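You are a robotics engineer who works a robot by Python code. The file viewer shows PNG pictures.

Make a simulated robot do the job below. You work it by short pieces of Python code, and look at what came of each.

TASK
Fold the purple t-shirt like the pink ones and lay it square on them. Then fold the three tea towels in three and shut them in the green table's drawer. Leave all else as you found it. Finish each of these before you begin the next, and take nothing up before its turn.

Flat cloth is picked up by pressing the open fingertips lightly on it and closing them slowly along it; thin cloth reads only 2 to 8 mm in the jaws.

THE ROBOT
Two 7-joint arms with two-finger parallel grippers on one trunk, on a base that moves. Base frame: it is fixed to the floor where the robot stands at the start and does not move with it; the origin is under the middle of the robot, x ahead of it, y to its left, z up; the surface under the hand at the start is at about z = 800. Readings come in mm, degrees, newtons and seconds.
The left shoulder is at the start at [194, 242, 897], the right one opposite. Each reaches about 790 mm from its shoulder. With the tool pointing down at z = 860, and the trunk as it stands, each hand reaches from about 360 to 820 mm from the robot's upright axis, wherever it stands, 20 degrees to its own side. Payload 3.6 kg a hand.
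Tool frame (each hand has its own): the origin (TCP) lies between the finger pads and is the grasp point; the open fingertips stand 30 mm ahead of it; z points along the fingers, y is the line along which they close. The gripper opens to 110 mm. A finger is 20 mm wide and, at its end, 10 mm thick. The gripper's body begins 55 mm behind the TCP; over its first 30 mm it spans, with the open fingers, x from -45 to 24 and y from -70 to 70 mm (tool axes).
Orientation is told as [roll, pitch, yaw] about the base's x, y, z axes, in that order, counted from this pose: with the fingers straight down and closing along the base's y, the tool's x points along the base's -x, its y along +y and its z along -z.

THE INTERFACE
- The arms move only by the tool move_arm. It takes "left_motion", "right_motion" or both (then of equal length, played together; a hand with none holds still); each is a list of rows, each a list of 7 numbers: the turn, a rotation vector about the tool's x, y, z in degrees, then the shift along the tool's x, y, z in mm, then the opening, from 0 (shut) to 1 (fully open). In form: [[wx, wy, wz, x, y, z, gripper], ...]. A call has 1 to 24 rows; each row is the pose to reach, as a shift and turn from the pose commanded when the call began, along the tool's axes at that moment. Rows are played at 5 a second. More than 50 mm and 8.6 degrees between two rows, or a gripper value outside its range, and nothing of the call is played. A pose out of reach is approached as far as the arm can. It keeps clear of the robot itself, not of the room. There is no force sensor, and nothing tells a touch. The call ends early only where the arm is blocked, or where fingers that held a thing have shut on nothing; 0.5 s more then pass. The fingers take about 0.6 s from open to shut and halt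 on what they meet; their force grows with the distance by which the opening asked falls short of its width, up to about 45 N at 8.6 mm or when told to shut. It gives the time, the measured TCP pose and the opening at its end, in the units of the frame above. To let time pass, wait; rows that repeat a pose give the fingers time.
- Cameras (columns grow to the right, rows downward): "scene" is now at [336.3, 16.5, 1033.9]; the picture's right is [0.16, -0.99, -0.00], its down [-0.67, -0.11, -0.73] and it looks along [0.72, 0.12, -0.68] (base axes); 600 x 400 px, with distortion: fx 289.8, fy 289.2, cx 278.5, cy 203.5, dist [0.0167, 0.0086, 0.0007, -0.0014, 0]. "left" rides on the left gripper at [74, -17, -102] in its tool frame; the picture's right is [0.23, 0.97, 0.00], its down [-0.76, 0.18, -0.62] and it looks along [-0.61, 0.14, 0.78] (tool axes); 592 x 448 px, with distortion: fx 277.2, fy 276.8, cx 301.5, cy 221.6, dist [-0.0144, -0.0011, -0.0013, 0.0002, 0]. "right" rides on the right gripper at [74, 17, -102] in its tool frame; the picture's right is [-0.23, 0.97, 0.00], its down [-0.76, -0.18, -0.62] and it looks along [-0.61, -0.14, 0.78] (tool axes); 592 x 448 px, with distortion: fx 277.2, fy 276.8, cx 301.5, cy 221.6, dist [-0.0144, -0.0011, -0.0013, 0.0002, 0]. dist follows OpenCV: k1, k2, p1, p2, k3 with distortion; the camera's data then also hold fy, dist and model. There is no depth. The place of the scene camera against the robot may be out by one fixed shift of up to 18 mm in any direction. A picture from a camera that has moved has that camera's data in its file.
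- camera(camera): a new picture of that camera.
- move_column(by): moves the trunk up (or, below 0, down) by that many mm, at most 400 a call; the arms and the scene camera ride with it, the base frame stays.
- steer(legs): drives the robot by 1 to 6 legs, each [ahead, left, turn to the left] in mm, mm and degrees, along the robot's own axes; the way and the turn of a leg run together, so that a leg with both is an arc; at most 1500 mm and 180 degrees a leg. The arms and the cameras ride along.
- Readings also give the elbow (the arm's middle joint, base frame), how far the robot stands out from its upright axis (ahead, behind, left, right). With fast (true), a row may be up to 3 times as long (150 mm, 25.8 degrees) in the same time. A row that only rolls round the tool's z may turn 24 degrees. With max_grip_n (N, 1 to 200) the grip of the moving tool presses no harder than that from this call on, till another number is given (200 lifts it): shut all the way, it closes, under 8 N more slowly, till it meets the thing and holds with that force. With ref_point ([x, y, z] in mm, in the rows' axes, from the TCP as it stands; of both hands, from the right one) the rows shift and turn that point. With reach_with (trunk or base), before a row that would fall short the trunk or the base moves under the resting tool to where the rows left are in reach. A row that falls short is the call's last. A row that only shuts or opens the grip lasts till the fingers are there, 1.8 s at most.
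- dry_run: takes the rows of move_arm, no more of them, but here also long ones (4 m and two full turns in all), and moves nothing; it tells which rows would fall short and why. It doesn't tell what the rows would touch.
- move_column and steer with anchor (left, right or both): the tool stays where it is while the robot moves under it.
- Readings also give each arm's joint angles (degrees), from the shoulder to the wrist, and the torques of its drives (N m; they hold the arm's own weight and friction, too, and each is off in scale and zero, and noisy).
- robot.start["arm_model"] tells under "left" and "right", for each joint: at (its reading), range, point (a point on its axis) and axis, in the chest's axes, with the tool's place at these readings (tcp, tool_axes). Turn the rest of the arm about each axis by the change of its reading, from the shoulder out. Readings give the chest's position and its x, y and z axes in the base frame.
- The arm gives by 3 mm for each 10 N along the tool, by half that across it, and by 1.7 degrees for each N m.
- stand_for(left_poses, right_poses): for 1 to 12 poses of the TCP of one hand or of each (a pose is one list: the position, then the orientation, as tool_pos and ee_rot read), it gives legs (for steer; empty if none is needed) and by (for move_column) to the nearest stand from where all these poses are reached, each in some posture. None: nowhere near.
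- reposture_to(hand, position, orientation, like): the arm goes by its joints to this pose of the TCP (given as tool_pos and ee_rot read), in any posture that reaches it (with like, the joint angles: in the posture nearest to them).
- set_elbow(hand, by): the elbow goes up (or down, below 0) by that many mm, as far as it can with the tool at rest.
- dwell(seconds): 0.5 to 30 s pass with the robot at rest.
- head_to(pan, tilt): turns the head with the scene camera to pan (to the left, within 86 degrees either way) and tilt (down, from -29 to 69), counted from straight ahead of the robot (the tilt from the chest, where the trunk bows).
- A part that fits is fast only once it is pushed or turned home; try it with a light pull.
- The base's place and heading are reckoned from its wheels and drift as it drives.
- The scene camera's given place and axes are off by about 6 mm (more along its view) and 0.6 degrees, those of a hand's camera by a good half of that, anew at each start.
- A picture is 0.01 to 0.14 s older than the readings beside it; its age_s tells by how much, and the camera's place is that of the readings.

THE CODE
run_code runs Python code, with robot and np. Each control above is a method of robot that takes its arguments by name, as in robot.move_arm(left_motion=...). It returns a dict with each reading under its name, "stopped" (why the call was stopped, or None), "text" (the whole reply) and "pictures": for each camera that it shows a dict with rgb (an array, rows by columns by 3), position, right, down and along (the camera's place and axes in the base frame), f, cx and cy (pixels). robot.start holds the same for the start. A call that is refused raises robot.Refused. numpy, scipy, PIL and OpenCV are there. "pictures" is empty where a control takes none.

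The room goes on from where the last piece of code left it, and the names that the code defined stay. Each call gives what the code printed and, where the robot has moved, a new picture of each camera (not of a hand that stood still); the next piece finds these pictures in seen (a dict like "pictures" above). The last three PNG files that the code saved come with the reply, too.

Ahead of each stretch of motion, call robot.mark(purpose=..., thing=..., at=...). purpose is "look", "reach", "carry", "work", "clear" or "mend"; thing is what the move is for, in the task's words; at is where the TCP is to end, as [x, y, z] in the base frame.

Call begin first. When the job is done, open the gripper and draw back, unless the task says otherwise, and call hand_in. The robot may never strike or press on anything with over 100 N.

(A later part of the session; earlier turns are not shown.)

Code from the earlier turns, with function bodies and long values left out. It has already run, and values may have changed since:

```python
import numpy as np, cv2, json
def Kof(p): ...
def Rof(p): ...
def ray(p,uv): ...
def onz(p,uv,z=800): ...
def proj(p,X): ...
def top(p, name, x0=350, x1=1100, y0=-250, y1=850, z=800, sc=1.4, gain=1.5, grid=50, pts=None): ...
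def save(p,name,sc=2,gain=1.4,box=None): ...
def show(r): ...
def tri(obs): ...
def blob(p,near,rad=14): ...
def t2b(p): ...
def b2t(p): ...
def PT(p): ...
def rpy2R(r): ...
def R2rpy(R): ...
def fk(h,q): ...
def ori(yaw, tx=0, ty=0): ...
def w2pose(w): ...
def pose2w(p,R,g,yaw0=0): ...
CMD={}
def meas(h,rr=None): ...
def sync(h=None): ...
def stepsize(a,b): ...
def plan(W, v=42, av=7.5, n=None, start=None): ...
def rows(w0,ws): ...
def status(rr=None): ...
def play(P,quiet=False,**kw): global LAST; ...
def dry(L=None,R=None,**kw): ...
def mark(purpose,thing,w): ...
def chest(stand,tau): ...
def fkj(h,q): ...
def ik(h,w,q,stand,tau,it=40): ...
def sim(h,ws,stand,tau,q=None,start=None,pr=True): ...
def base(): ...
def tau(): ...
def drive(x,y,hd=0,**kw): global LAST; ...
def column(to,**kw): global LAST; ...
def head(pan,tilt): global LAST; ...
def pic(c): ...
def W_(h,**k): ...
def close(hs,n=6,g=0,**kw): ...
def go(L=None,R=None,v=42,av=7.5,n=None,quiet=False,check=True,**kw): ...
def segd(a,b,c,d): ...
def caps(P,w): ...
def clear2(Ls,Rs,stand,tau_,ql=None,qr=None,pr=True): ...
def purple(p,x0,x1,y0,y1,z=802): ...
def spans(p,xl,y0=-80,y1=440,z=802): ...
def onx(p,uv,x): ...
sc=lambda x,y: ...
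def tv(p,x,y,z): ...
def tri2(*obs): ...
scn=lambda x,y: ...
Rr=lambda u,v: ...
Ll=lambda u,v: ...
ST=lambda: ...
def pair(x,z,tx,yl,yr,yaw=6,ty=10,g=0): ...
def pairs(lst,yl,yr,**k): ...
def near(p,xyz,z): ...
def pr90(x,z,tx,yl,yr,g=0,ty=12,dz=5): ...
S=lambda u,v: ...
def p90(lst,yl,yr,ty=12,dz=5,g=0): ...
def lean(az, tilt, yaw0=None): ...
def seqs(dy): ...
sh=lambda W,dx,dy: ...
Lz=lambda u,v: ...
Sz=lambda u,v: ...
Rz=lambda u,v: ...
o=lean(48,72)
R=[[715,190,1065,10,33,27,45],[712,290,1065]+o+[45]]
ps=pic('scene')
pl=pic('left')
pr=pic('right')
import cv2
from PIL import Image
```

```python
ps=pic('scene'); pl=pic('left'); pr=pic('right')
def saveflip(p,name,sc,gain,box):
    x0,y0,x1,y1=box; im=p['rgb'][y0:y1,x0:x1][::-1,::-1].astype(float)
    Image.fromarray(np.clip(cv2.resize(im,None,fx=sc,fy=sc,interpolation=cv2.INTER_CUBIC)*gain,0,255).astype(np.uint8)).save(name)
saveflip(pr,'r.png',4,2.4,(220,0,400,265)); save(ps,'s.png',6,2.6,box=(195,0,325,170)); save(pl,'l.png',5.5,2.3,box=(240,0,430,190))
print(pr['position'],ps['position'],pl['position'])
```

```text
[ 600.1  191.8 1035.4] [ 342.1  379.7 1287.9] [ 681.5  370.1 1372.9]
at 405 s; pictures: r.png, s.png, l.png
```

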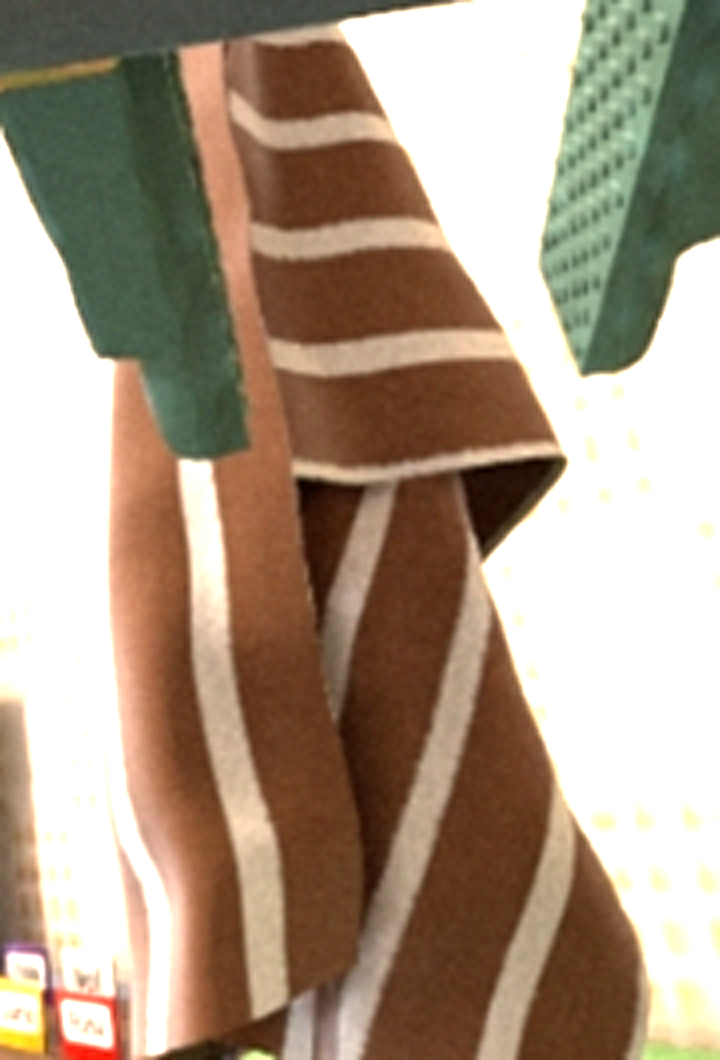

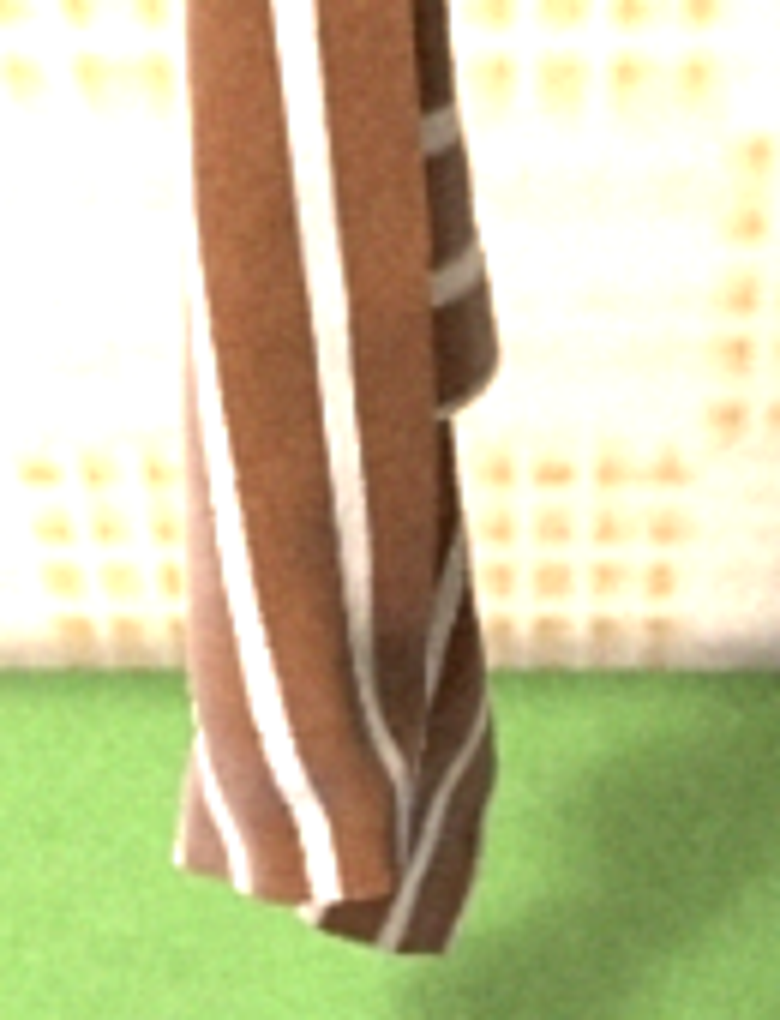

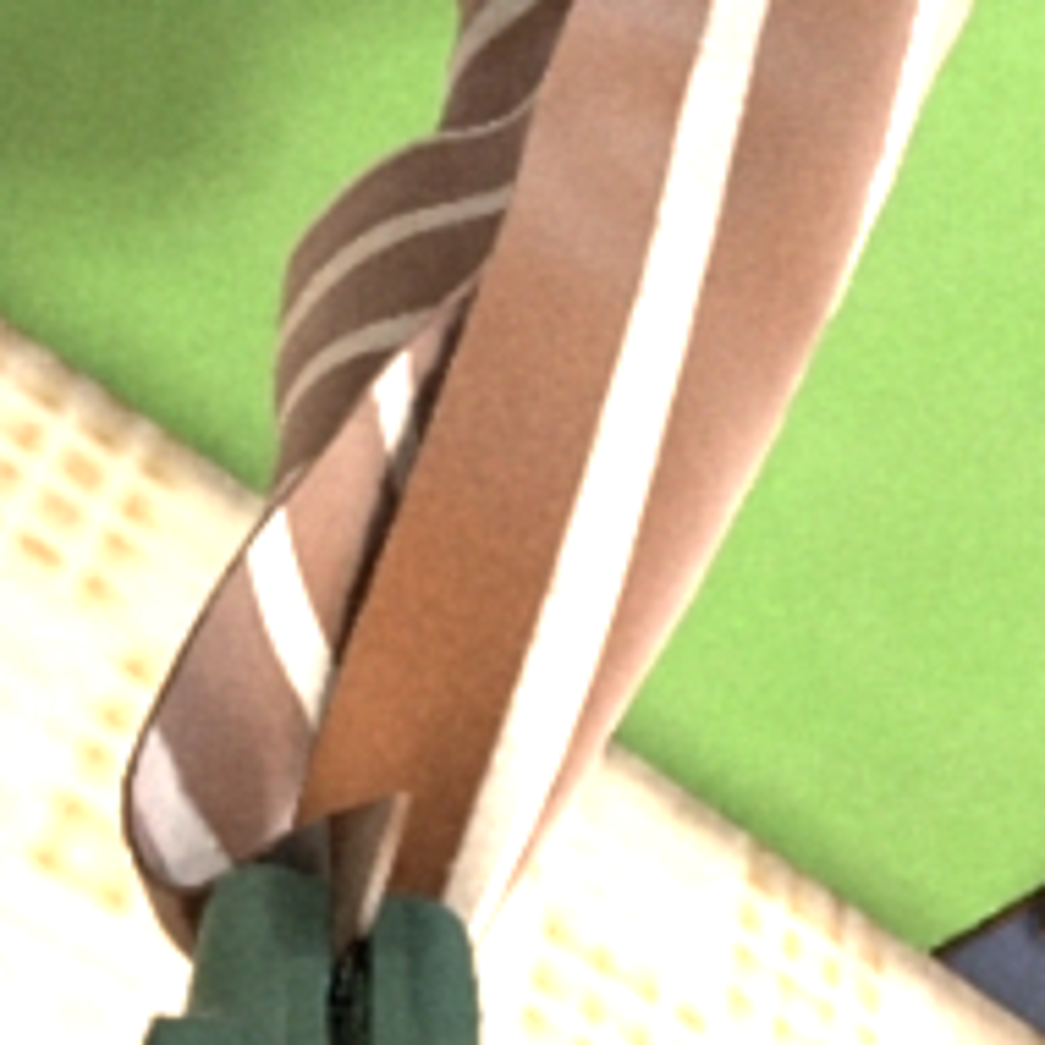

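```python
Rf=lambda u,v:(399.5-u/4,264.5-v/4); Sz=lambda u,v:(195+u/6,v/6); Lz=lambda u,v:(240+u/5.5,v/5.5)
def ray(p,uv):
    a=onz(p,uv,p['position'][2]-100) ; d=a-p['position']
    return d
def curve3(pa,A,pb,B):
    # for each point of A in picture pa, the 3D point whose image lies nearest to polyline B in pb
    Bd=np.concatenate([np.linspace(B[i],B[i+1],30) for i in range(len(B)-1)]); out=[]
    for uv in A:
        best=None
        for x in np.arange(740,900,1.0):
            X=onx(pa,uv,x); e=np.min(np.linalg.norm(Bd-np.array(proj(pb,X)),axis=1))
            if best is None or e<best[0]: best=(e,X)
        out.append((np.round(best[1]),round(best[0],1)))
    return out
white_r=[Rf(*a) for a in [(296,468),(360,476),(420,468),(490,452),(555,448)]]
white_l=[Lz(*a) for a in [(530,95),(500,125),(440,135),(380,165),(320,215),(288,255)]]
for o_ in curve3(pl,white_l,pr,white_r): print('white',o_)
edge_r=[Rf(*a) for a in [(225,45),(250,220),(295,470),(330,700),(360,830),(357,962)]]
edge_s=[Sz(*a) for a in [(417,10),(430,200),(437,410),(432,650),(422,770)]]
for o_ in curve3(ps,edge_s,pr,edge_r): print('edge',o_)
print('K',tri([(pr,Rf(355,965)),(ps,Sz(392,890))]), tri([(pr,Rf(270,1005)),(ps,Sz(400,860))]), tri([(pr,Rf(270,1005)),(ps,Sz(328,900))]))
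print('fold',tri([(pr,Rf(565,460)),(ps,Sz(497,365)),(pl,Lz(285,265))]))
```

```text
Traceback (most recent call last):
  File "code2", line 11, in onz
    d=ray(p,uv); o=np.array(p['position'],float)
  File "code154", line 3, in ray
    a=onz(p,uv,p['position'][2]-100) ; d=a-p['position']
  File "code2", line 11, in onz
    d=ray(p,uv); o=np.array(p['position'],float)
  File "code154", line 3, in ray
    a=onz(p,uv,p['position'][2]-100) ; d=a-p['position']
RecursionError: maximum recursion depth exceeded
at 405 s; pictures: none, as the robot has not moved
```

```python
def ray(p,uv):
    n=cv2.undistortPoints(np.array(uv,float).reshape(-1,1,2),Kof(p),np.array(p['dist'],float)).reshape(-1,2)
    d=np.c_[n,np.ones(len(n))]@Rof(p)
    return d
def curve3(pa,A,pb,B):
    Bd=np.concatenate([np.linspace(B[i],B[i+1],30) for i in range(len(B)-1)]); out=[]
    for uv in A:
        best=None
        for x in np.arange(740,900,1.0):
            X=onx(pa,uv,x); e=np.min(np.linalg.norm(Bd-np.array(proj(pb,X)).ravel(),axis=1))
            if best is None or e<best[0]: best=(e,X)
        out.append((np.round(best[1]),round(best[0],1)))
    return out
for o_ in curve3(pl,white_l,pr,white_r): print('white',o_)
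edge_r=[Rf(*a) for a in [(225,45),(250,220),(295,470),(330,700),(360,830),(357,962)]]
edge_s=[Sz(*a) for a in [(417,10),(430,200),(437,410),(432,650),(422,770)]]
for o_ in curve3(ps,edge_s,pr,edge_r): print('edge',o_)
print('K',tri([(pr,Rf(355,965)),(ps,Sz(392,890))]), tri([(pr,Rf(270,1005)),(ps,Sz(400,860))]), tri([(pr,Rf(270,1005)),(ps,Sz(328,900))]))
print('fold',tri([(pr,Rf(565,460)),(ps,Sz(497,365)),(pl,Lz(285,265))]))
```

```text
white (array([ 816.,  403., 1062.]), np.float64(0.1))
white (array([ 823.,  402., 1063.]), np.float64(0.5))
white (array([ 832.,  394., 1060.]), np.float64(0.9))
white (array([ 843.,  387., 1061.]), np.float64(0.9))
white (array([ 858.,  382., 1060.]), np.float64(0.6))
white (array([ 869.,  380., 1060.]), np.float64(0.4))
edge (array([ 789.,  396., 1165.]), np.float64(0.2))
edge (array([ 786.,  394., 1129.]), np.float64(0.1))
edge (array([ 785.,  394., 1081.]), np.float64(0.5))
edge (array([ 786.,  397., 1012.]), np.float64(0.3))
edge (array([787., 402., 971.]), np.float64(0.5))
K (array([776.5, 407.7, 950.7]), [14.1, 14.1]) (array([762.6, 407.7, 959.4]), [2.6, 2.6]) (array([772. , 429. , 946.7]), [10.9, 10.9])
fold (array([ 873.8,  379.2, 1054.8]), [1.7, 2.0, 1.6])
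at 405 s; pictures: none, as the robot has not moved
```

```python
L=[[780,415,1282,60,18,-25,0],[755,420,1285,100,5,-58,0]]
R=[[720,235,1070,-20,28,58,40],[755,225,1075,-88,3,68,36]]
clear2(L,R,ST(),270); sim('left',L,ST(),270,start=CMD['left']); sim('right',R,ST(),270,start=CMD['right'])
mark('reach','brown tea towel',R[-1])
go(L,R)
ps=pic('scene'); pl=pic('left'); pr=pic('right')
```

```text
(np.float64(159.1164115301257), np.float64(384.2200119485913), np.float64(-0.40000000000000036)) 270 [(14, 0, 237, 121, 601, 404), (33, 0, 257, 172, 601, 521)]
left [ 780.  415. 1282.   60.   18.  -25.] err 14 [ 134  -11 -102    2  -94  125 -142] el [ 495.  538. 1316.] reach 601
left [ 755.  420. 1285.  100.    5.  -58.] err 33 [ 126   -1  -86    2  -82  130 -105] el [ 520.  588. 1292.] reach 601
right [ 720.  235. 1070.  -20.   28.   58.] err 0 [  99   63  -87  107  -66   40 -144] el [ 407. -123. 1152.] reach 404
right [ 755.  225. 1075.  -88.    3.   68.] err 0 [ 101   47  -91   71  -45   78 -106] el [ 471.  -69. 1156.] reach 521
left cmd [ 755.  420. 1285.  100.    5.  -58.    0.] meas [ 755.3  420.6 1284.1   99.6    4.7  -57.8    2.3] q [123  26 -82  57 -66  90 -67] tq [15.76, 0.48, 6.38, -0.69]
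right cmd [ 755.  225. 1075.  -88.    3.   68.   36.] meas [ 755.3  225.7 1074.8  -87.6    2.9   68.1   37. ] q [  99   47  -87   72  -48   78 -104] tq [17.33, 0.2, 7.39, 1.53]
base [159.1 384.2] -0.4 trunk [-271.0, 492.0] t 410.5 stopped None
at 411 s; pictures: scene, right, left
```

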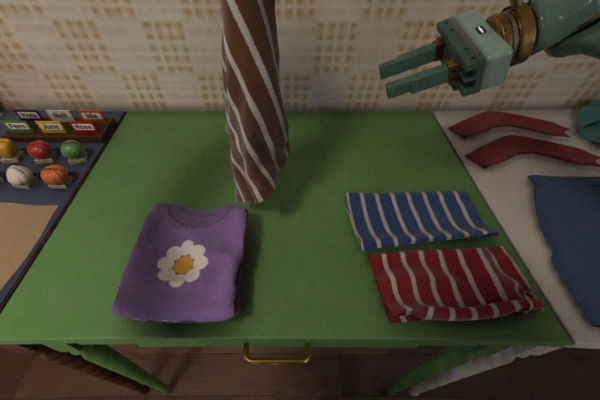

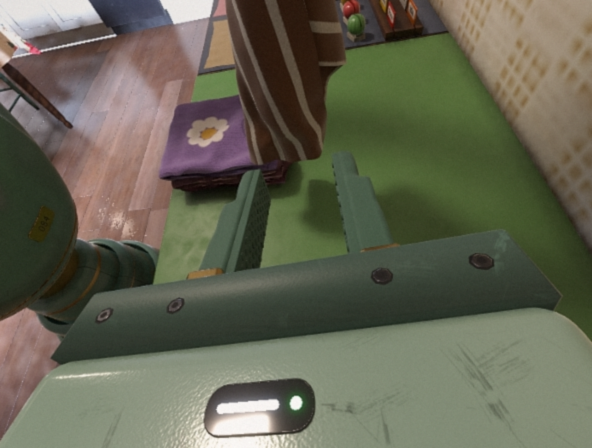

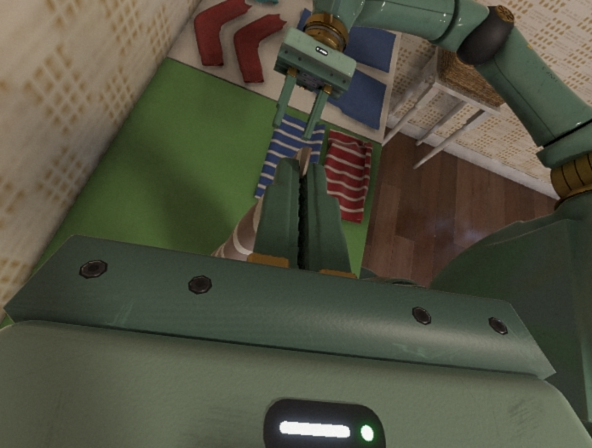

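```python
ps=pic('scene'); pl=pic('left'); pr=pic('right')
save(pr,'r.png',6,2.4,box=(210,0,370,175)); save(ps,'s.png',5,2.4,box=(195,0,325,210)); save(pl,'l.png',6,2.3,box=(190,130,350,280))
```

```text
at 414 s; pictures: r.png, s.png, l.png
```

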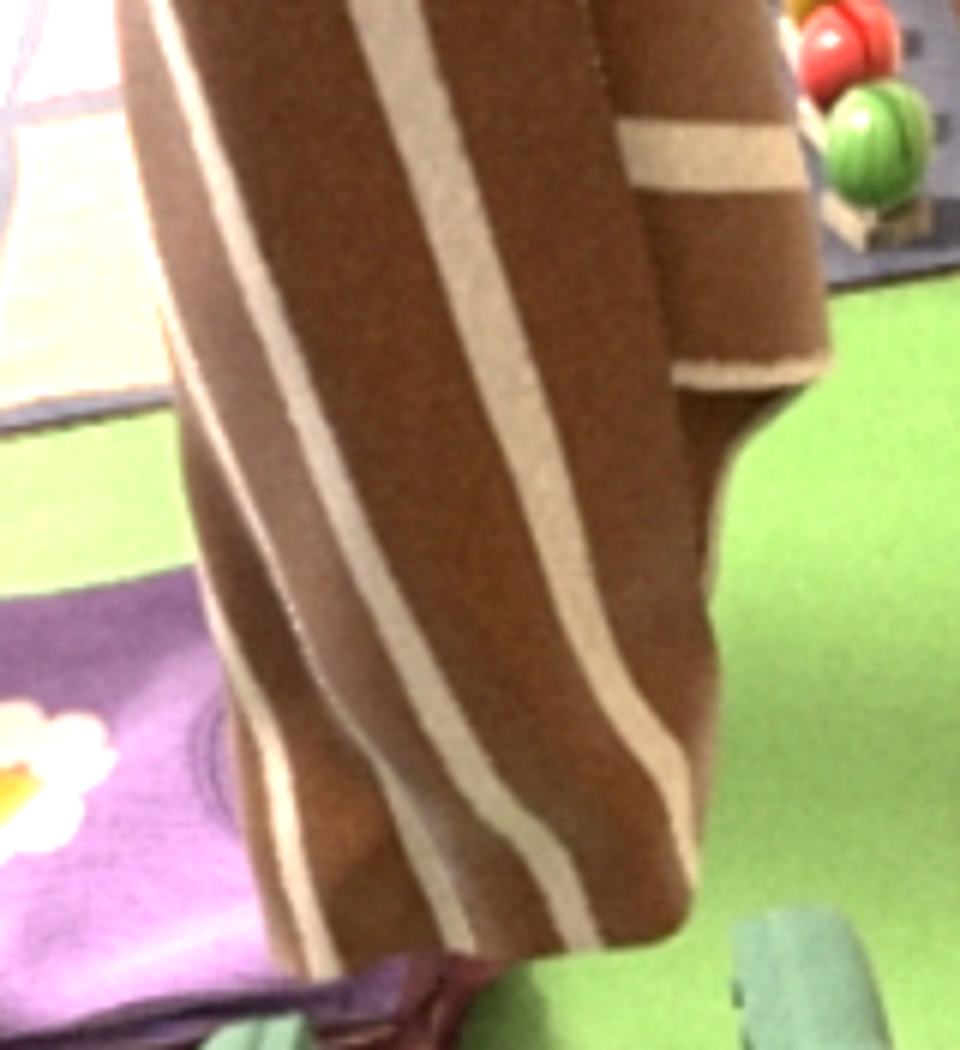

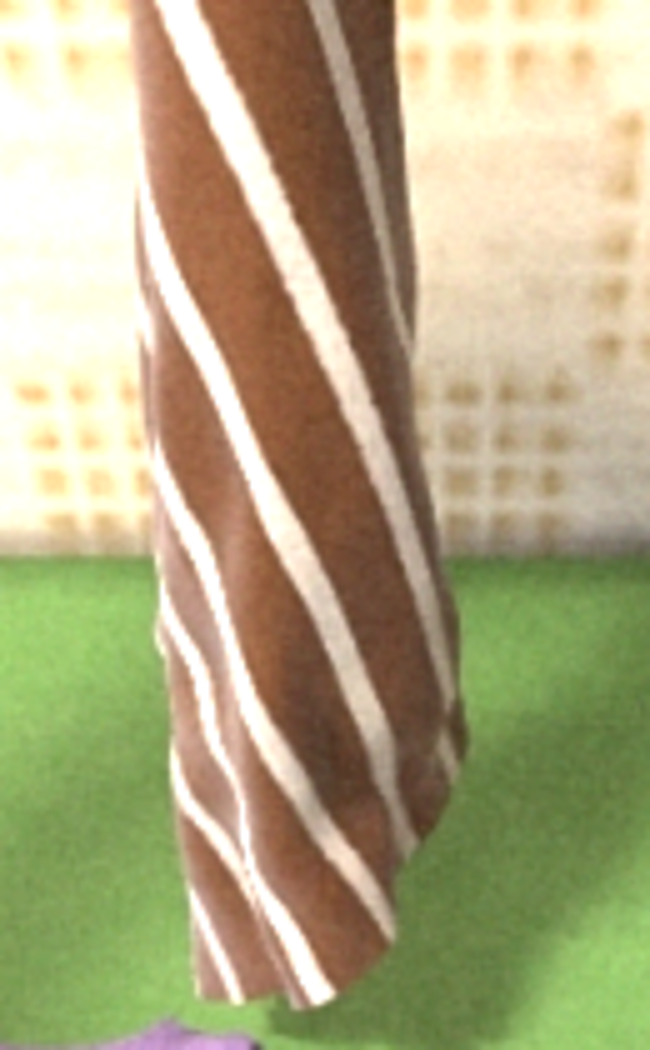

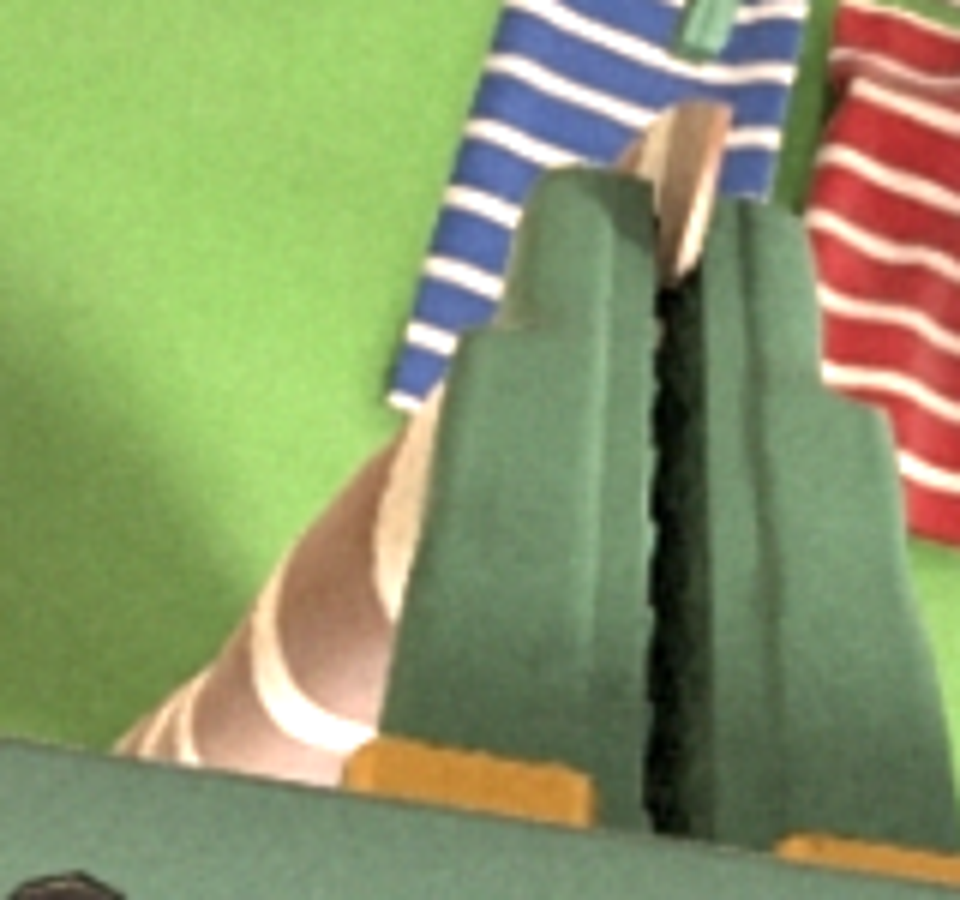

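```python
L=[[780,415,1284,60,18,-25,0],[800,412,1282,18,26,0,0]]
R=[[752,250,1030,-92,6,68,36],[748,285,985,-96,10,68,36]]
mark('reach','brown tea towel',R[-1])
go(L,R)
robot.dwell(seconds=1.5)
ps=pic('scene'); pl=pic('left'); pr=pic('right')
save(pr,'r.png',4,2.4,box=(180,0,440,230)); save(ps,'s.png',5,2.4,box=(195,0,345,200))
```

```text
left cmd [ 800.  412. 1282.   18.   26.    0.    0.] meas [ 799.   412.9 1282.1   18.2   25.9    0.3    2.3] q [ 139  -13 -115   16  -99  116 -173] tq [14.95, 5.21, 1.59, -3.06]
right cmd [748. 285. 985. -96.  10.  68.  36.] meas [748.6 285.9 985.3 -96.3  10.   68.   37. ] q [ 88  46 -88  83 -44  53 -95] tq [16.95, 0.9, 7.6, 1.97]
base [159.1 384.2] -0.4 trunk [-271.0, 492.0] t 418.2 stopped None
at 420 s; pictures: scene, right, left, r.png, s.png
```

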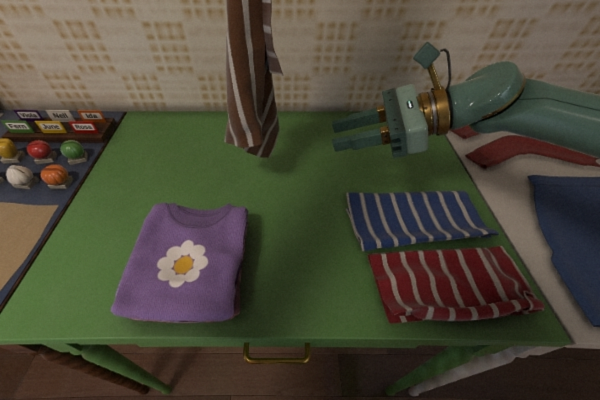

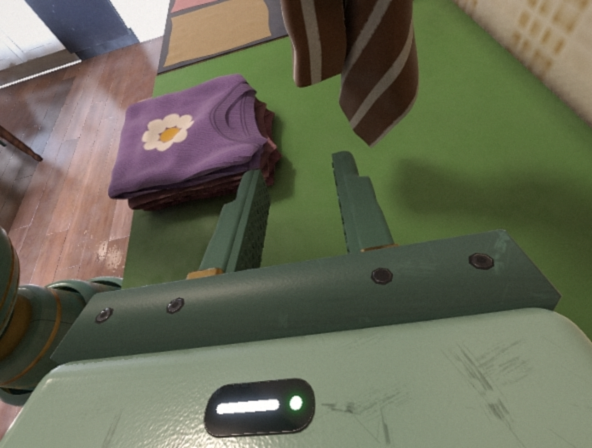

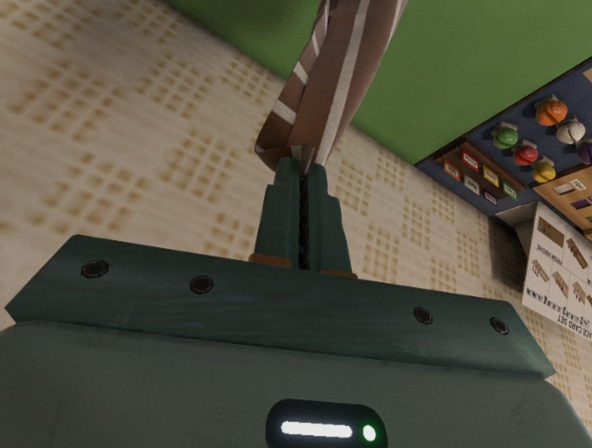

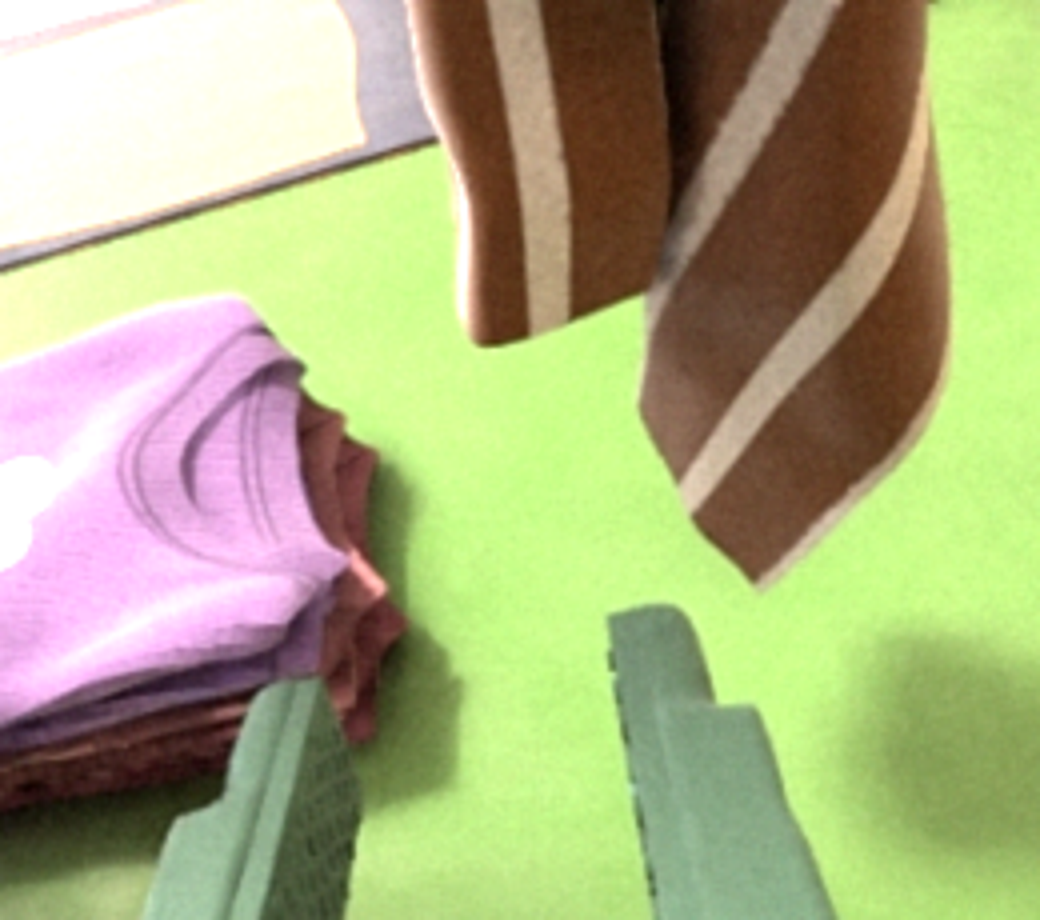

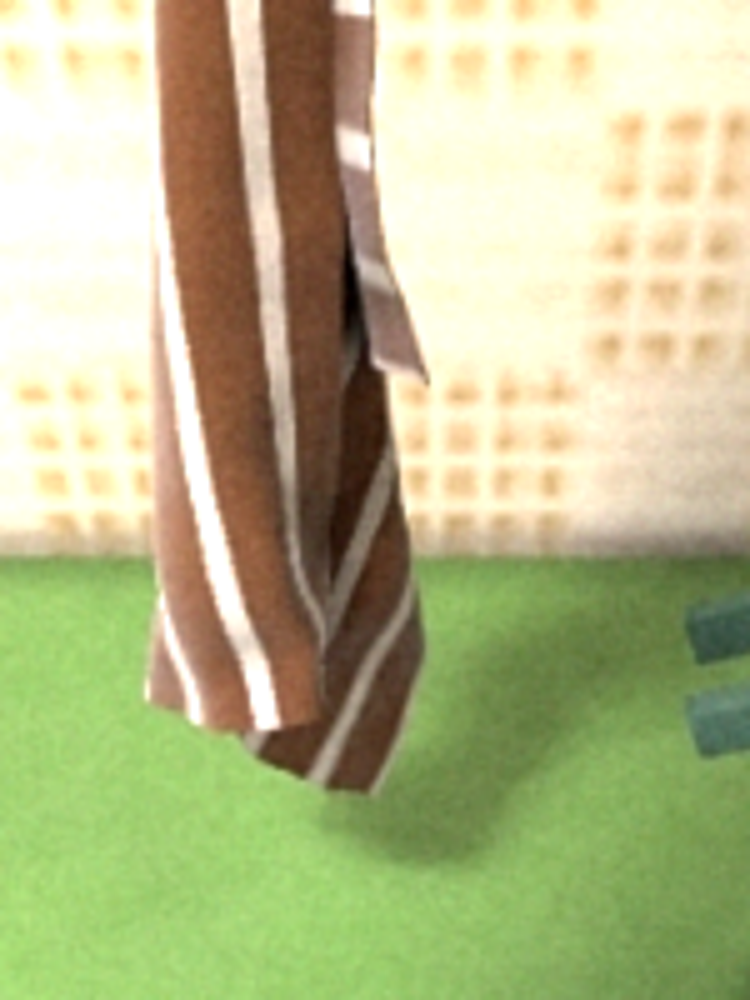

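```python
R=[[770,255,1078,-94,8,70,40]]
mark('reach','brown tea towel',R[-1])
go(None,R)
ps=pic('scene'); pl=pic('left'); pr=pic('right')
save(pr,'r.png',4,2.4,box=(200,0,460,230)); save(ps,'s.png',8,2.2,box=(225,0,325,110)); save(pl,'l.png',5.5,2.3,box=(240,0,430,190))
```

```text
left cmd [ 800.  412. 1282.   18.   26.    0.    0.] meas [ 799.7  413.  1280.9   18.2   25.7    0.1    2.3] q [ 138  -12 -110   18 -104  117 -172] tq [15.88, 5.08, 1.51, -3.02]
right cmd [ 770.  255. 1078.  -94.    8.   70.   40.] meas [ 770.1  255.2 1078.   -94.     7.7   70.    40.1] q [ 97  45 -86  74 -46  68 -96] tq [17.03, -0.6, 7.76, 1.43]
base [159.1 384.2] -0.4 trunk [-271.0, 492.0] t 421.6 stopped None
at 422 s; pictures: scene, right, r.png, s.png, l.png
```

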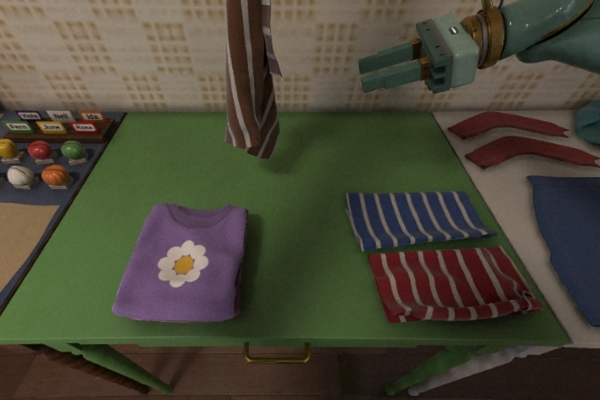

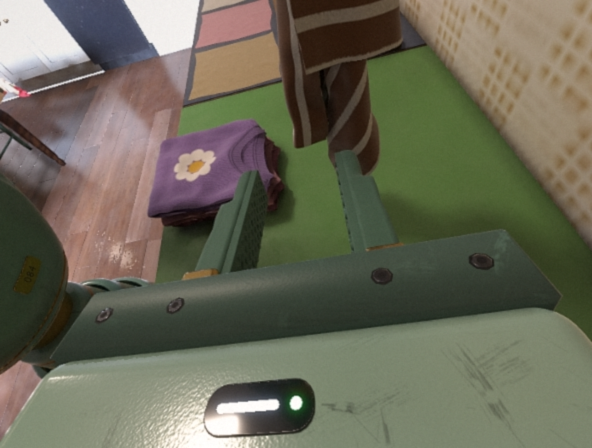

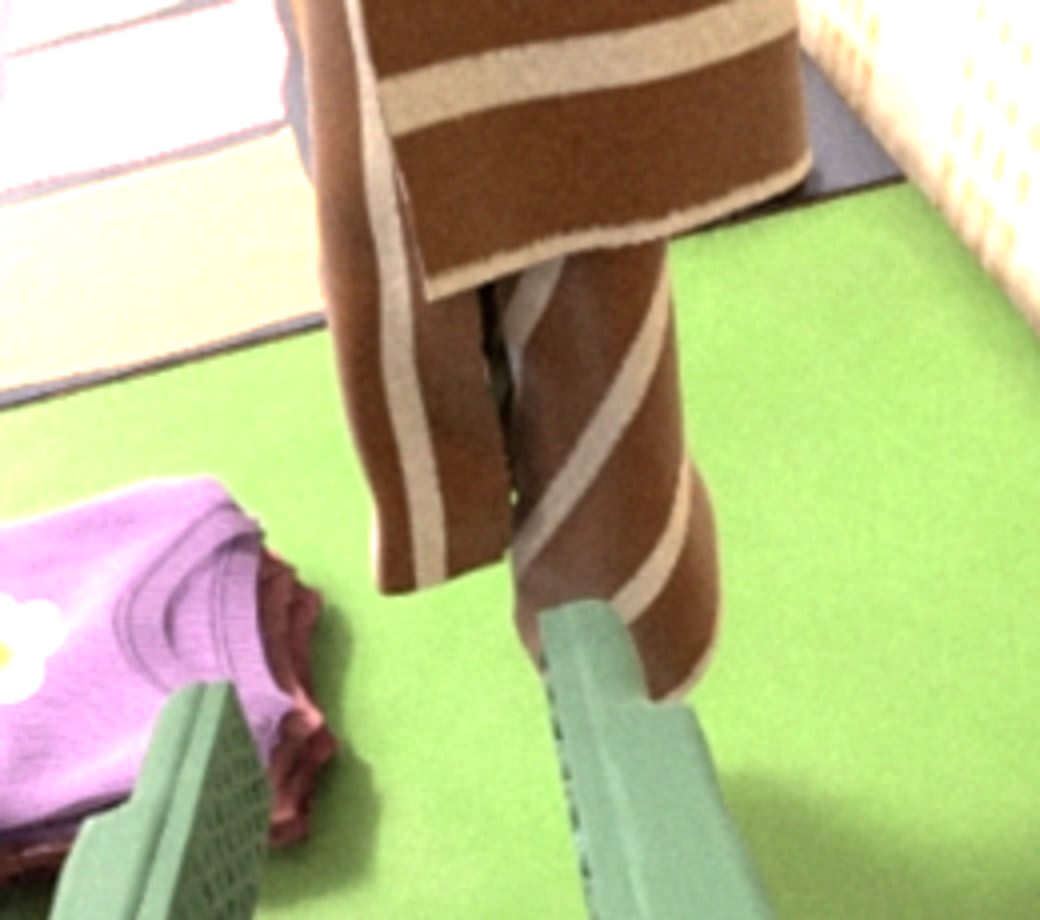

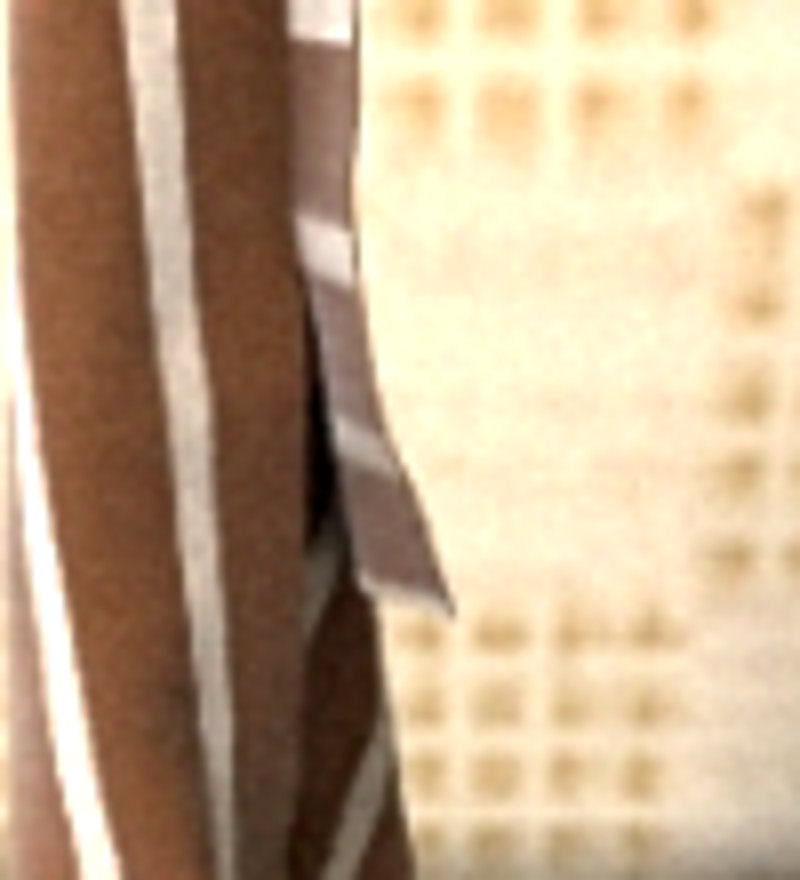

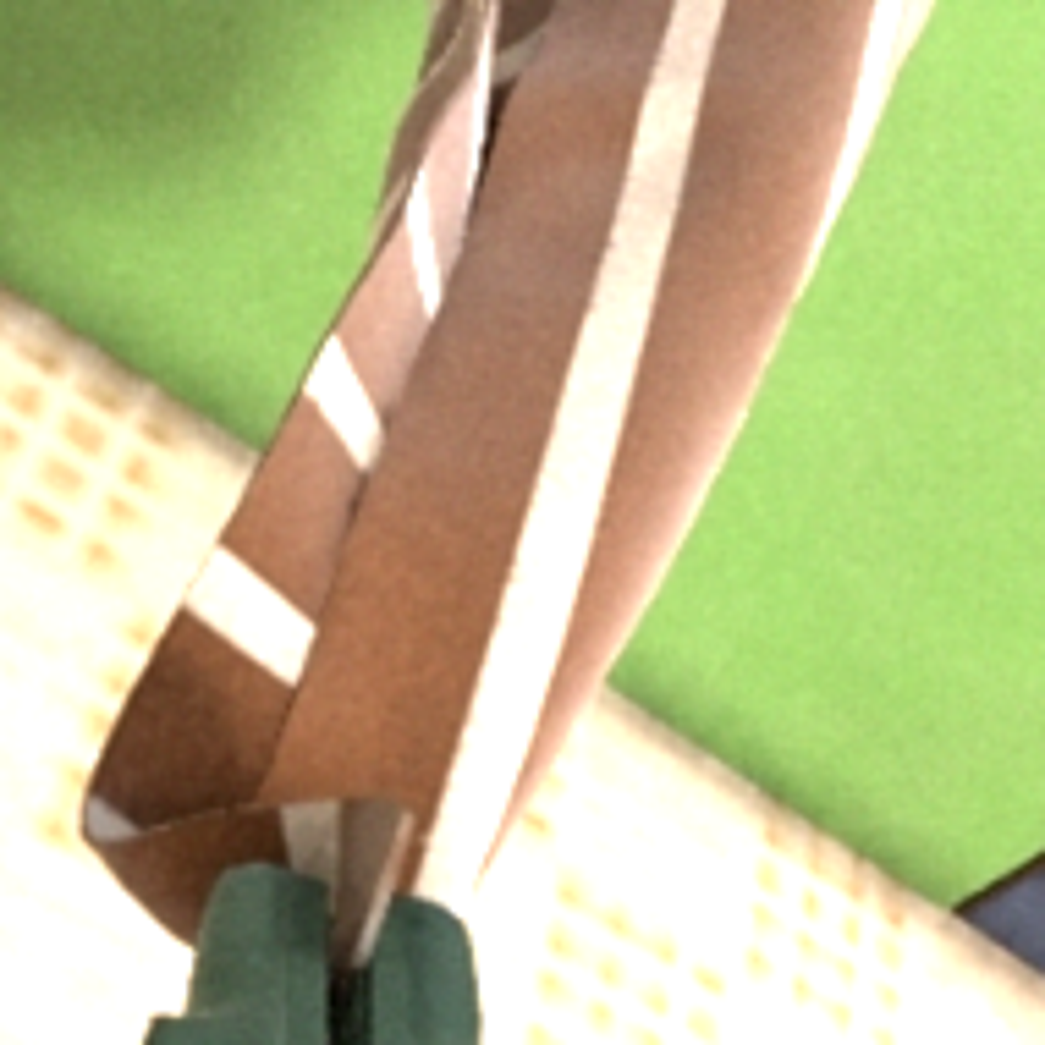

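```python
Rz=lambda u,v:(200+u/4,v/4); Sz=lambda u,v:(225+u/8,v/8)
print('H',tri([(pr,Rz(430,297)),(ps,Sz(362,590))]))
print('s7',tri([(pr,Rz(383,108)),(ps,Sz(338,435))]))
print('fold',tri([(pr,Rz(808,168)),(ps,Sz(455,612))]), tri([(pr,Rz(798,15)),(ps,Sz(398,465))]))
st_r=[Rz(*a) for a in [(352,0),(372,120),(392,300),(412,430),(432,580)]]
st_s=[Sz(*a) for a in [(170,250),(190,450),(205,650),(212,850)]]
for o_ in curve3(ps,st_s,pr,st_r): print('stripe1',o_)
e_r=[Rz(*a) for a in [(478,290),(495,400),(510,500),(508,550)]]
for o_ in curve3(ps,[Sz(303,500),Sz(302,700),Sz(295,870)],pr,e_r): print('edge',o_)
for az,t in ((0,60),(5,70),(-10,70)):
    o=lean(az,t); w=[800,380,1062]+o+[24]; pre=[800-70*np.cos(np.radians(az)),380-70*np.sin(np.radians(az)),1075]+o+[24]
    print(az,t); clear2([CMD['left']]*2,[pre,w],ST(),270); dry(None,[pre,w])
```

```text
H (array([ 797.3,  388.5, 1062.5]), [5.4, 5.4])
s7 (array([ 793.9,  393.5, 1095.8]), [3.1, 3.1])
fold (array([ 866.5,  376.7, 1049.4]), [19.0, 19.0]) (array([ 867.3,  387.2, 1077.1]), [14.6, 14.6])
stripe1 (array([ 804.,  424., 1127.]), np.float64(46.7))
stripe1 (array([ 793.,  422., 1097.]), np.float64(0.4))
stripe1 (array([ 791.,  422., 1059.]), np.float64(0.7))
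stripe1 (array([ 788.,  424., 1016.]), np.float64(0.5))
edge (array([ 817.,  403., 1077.]), np.float64(37.7))
edge (array([ 808.,  404., 1039.]), np.float64(0.4))
edge (array([810., 408., 998.]), np.float64(0.4))
0 60
(np.float64(159.1164115301257), np.float64(384.2200119485913), np.float64(-0.40000000000000036)) 270 [(2, 0, 109, 94, 602, 385), (2, 0, 121, 104, 602, 441)]
every row is in reach
5 70
(np.float64(159.1164115301257), np.float64(384.2200119485913), np.float64(-0.40000000000000036)) 270 [(2, 0, 145, 104, 602, 357), (2, 0, 148, 104, 602, 418)]
every row is in reach
-10 70
(np.float64(159.1164115301257), np.float64(384.2200119485913), np.float64(-0.40000000000000036)) 270 [(2, 0, 86, 56, 602, 407), (2, 0, 124, 104, 602, 451)]
every row is in reach
at 423 s; pictures: scene
```

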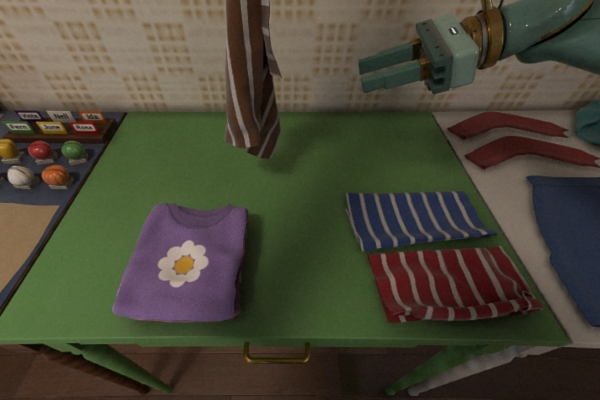

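```python
o=lean(6,80,-174); print(o)
R=[[735,320,1080]+lean(45,75,-135)+[30],[752,381,1080]+o+[24]]
clear2([CMD['left']]*3,R+[[820,387,1070]+o+[24]],ST(),270); sim('right',R,ST(),270,start=CMD['right'])
mark('reach','brown tea towel',R[-1])
go(None,R)
pr=pic('right'); ps=pic('scene'); pl=pic('left')
save(pr,'r.png',4,2.4,box=(170,0,430,230))
```

```text
[-174.0, 79.6, 8.4]
(np.float64(159.1164115301257), np.float64(384.2200119485913), np.float64(-0.40000000000000036)) 270 [(2, 0, 186, 104, 602, 347), (2, 0, 150, 104, 602, 369), (2, 0, 115, 104, 602, 430)]
right [ 735.  320. 1080. -135.   53.   53.] err 0 [ 140   36 -143  121  -22  -32  -25] el [ 454.  -29. 1303.] reach 347
right [ 752.   381.  1080.  -174.    79.6    8.4] err 0 [ 129    7 -125  116   53  -98  -23] el [ 520.  126. 1290.] reach 369
left cmd [ 800.  412. 1282.   18.   26.    0.    0.] meas [ 799.4  412.6 1281.6   18.2   25.8    0.2    2.3] q [ 138  -14 -114   15 -100  117 -174] tq [14.92, 5.17, 1.41, -3.47]
right cmd [ 752.   381.  1080.  -174.    79.6    8.4   24. ] meas [ 752.3  381.8 1080.1 -174.2   79.9    8.4   25.1] q [ 124    9 -120  115   52 -102  -26] tq [14.85, 1.29, 5.77, -0.6]
base [159.1 384.2] -0.4 trunk [-271.0, 492.0] t 425.5 stopped None
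at 426 s; pictures: scene, right, r.png
```

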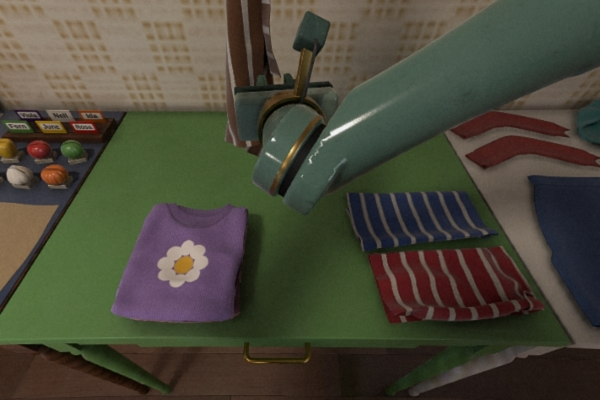

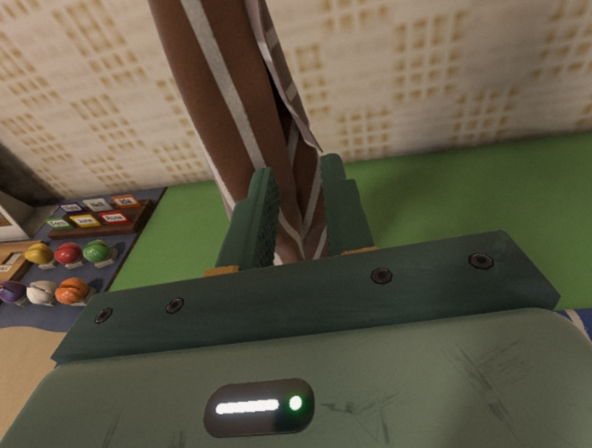

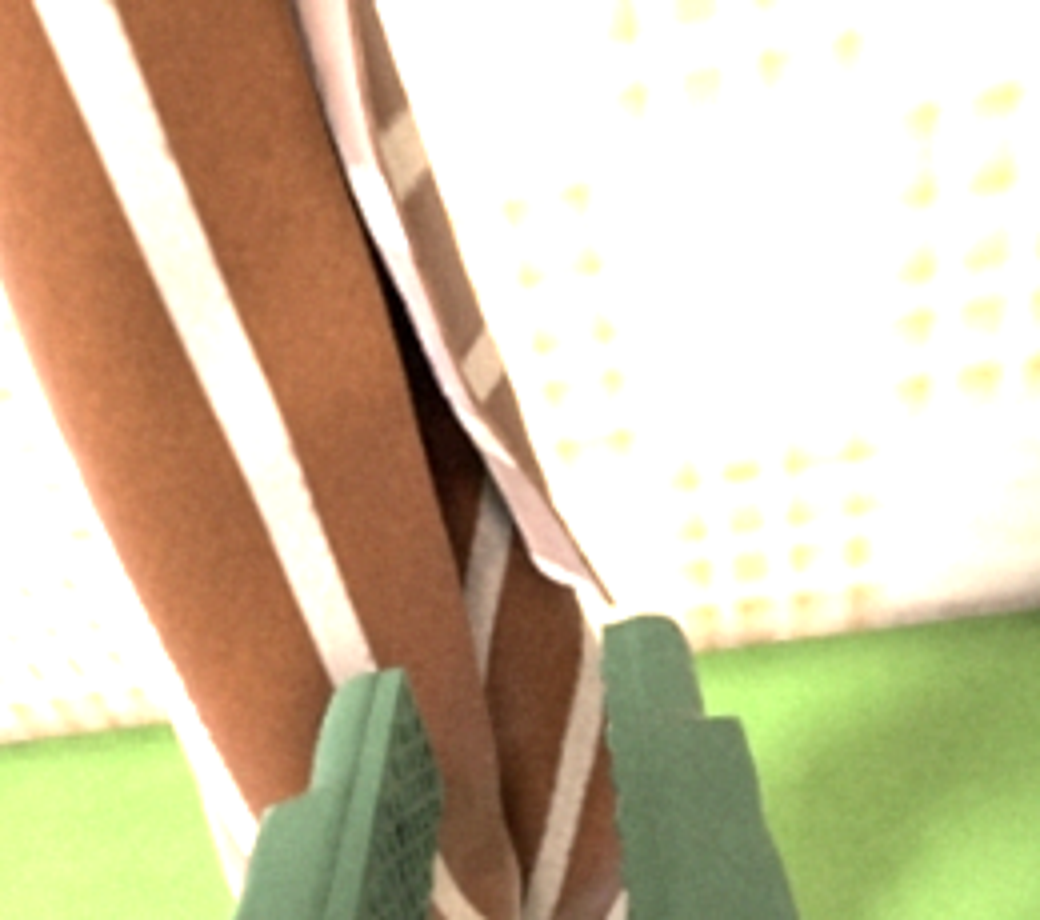

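```python
def moved(p,w_now,w_then):
    a,A=w2pose(w_now); b,B=w2pose(w_then); M=B@A.T; q=dict(p)
    q['position']=b+M@(np.array(p['position'])-a)
    for k in ('right','down','along'): q[k]=M@np.array(p[k])
    return q
pside=moved(pr,meas('right'),[770.1,255.2,1078.,-94.,7.7,70.,0])
Rc=lambda u,v:(170+u/4,v/4)
print('H',tri([(pside,Rz(430,297)),(pr,Rc(612,605))]), tri([(pside,Rz(430,297)),(ps,Sz(455,612))]))
print('s7',tri([(pside,Rz(383,108)),(pr,Rc(497,445))]),tri([(pside,Rz(383,108)),(ps,Sz(398,465))]))
print('white mid',curve3(pr,[Rc(535,565),Rc(570,582)],pside,[Rz(430,290),Rz(560,245),Rz(680,222),Rz(808,168)]))
print('fold',tri([(pside,Rz(808,168)),(ps,Sz(362,590))]))
print('panel edge',curve3(pr,[Rc(440,520),Rc(465,600),Rc(485,690),Rc(500,820)],pside,e_r))
```

```text
H (array([ 794.3,  371.9, 1067. ]), [0.4, 0.4]) (array([ 793.9,  373. , 1064.9]), [1.0, 1.0])
s7 (array([ 792.8,  383.3, 1098.1]), [1.0, 1.0]) (array([ 791.9,  384.2, 1094.9]), [1.8, 1.8])
white mid [(array([ 822.,  389., 1060.]), np.float64(0.3)), (array([ 809.,  381., 1064.]), np.float64(0.5))]
fold (array([ 877.5,  397.1, 1042.8]), [14.3, 14.3])
panel edge [(array([ 817.,  402., 1076.]), np.float64(35.9)), (array([ 813.,  401., 1061.]), np.float64(16.1)), (array([ 808.,  402., 1043.]), np.float64(0.1)), (array([ 810.,  408., 1005.]), np.float64(0.3))]
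at 426 s; pictures: none, as the robot has not moved
```

```python
o=lean(24,82,-156)
R=[[768,364,1082]+o+[19],[813,385,1076]+o+[19]]
mark('reach','brown tea towel',R[-1])
go(None,R,v=[14,14])
pr=pic('right'); save(pr,'r.png',4,2.2,box=(190,40,410,250))
```

```text
left cmd [ 800.  412. 1282.   18.   26.    0.    0.] meas [ 799.3  412.5 1281.6   18.2   25.8    0.2    2.3] q [ 138  -14 -114   15 -100  117 -174] tq [14.91, 5.36, 1.43, -3.7]
right cmd [ 813.   385.  1076.  -156.    74.9   33.4   19. ] meas [ 813.1  385.1 1076.  -156.2   75.    33.2   20.1] q [ 121   19 -125  106   18  -63  -40] tq [17.0, 0.46, 6.38, -0.54]
base [159.1 384.2] -0.4 trunk [-271.0, 492.0] t 428.2 stopped None
at 428 s; pictures: scene, right, r.png
```

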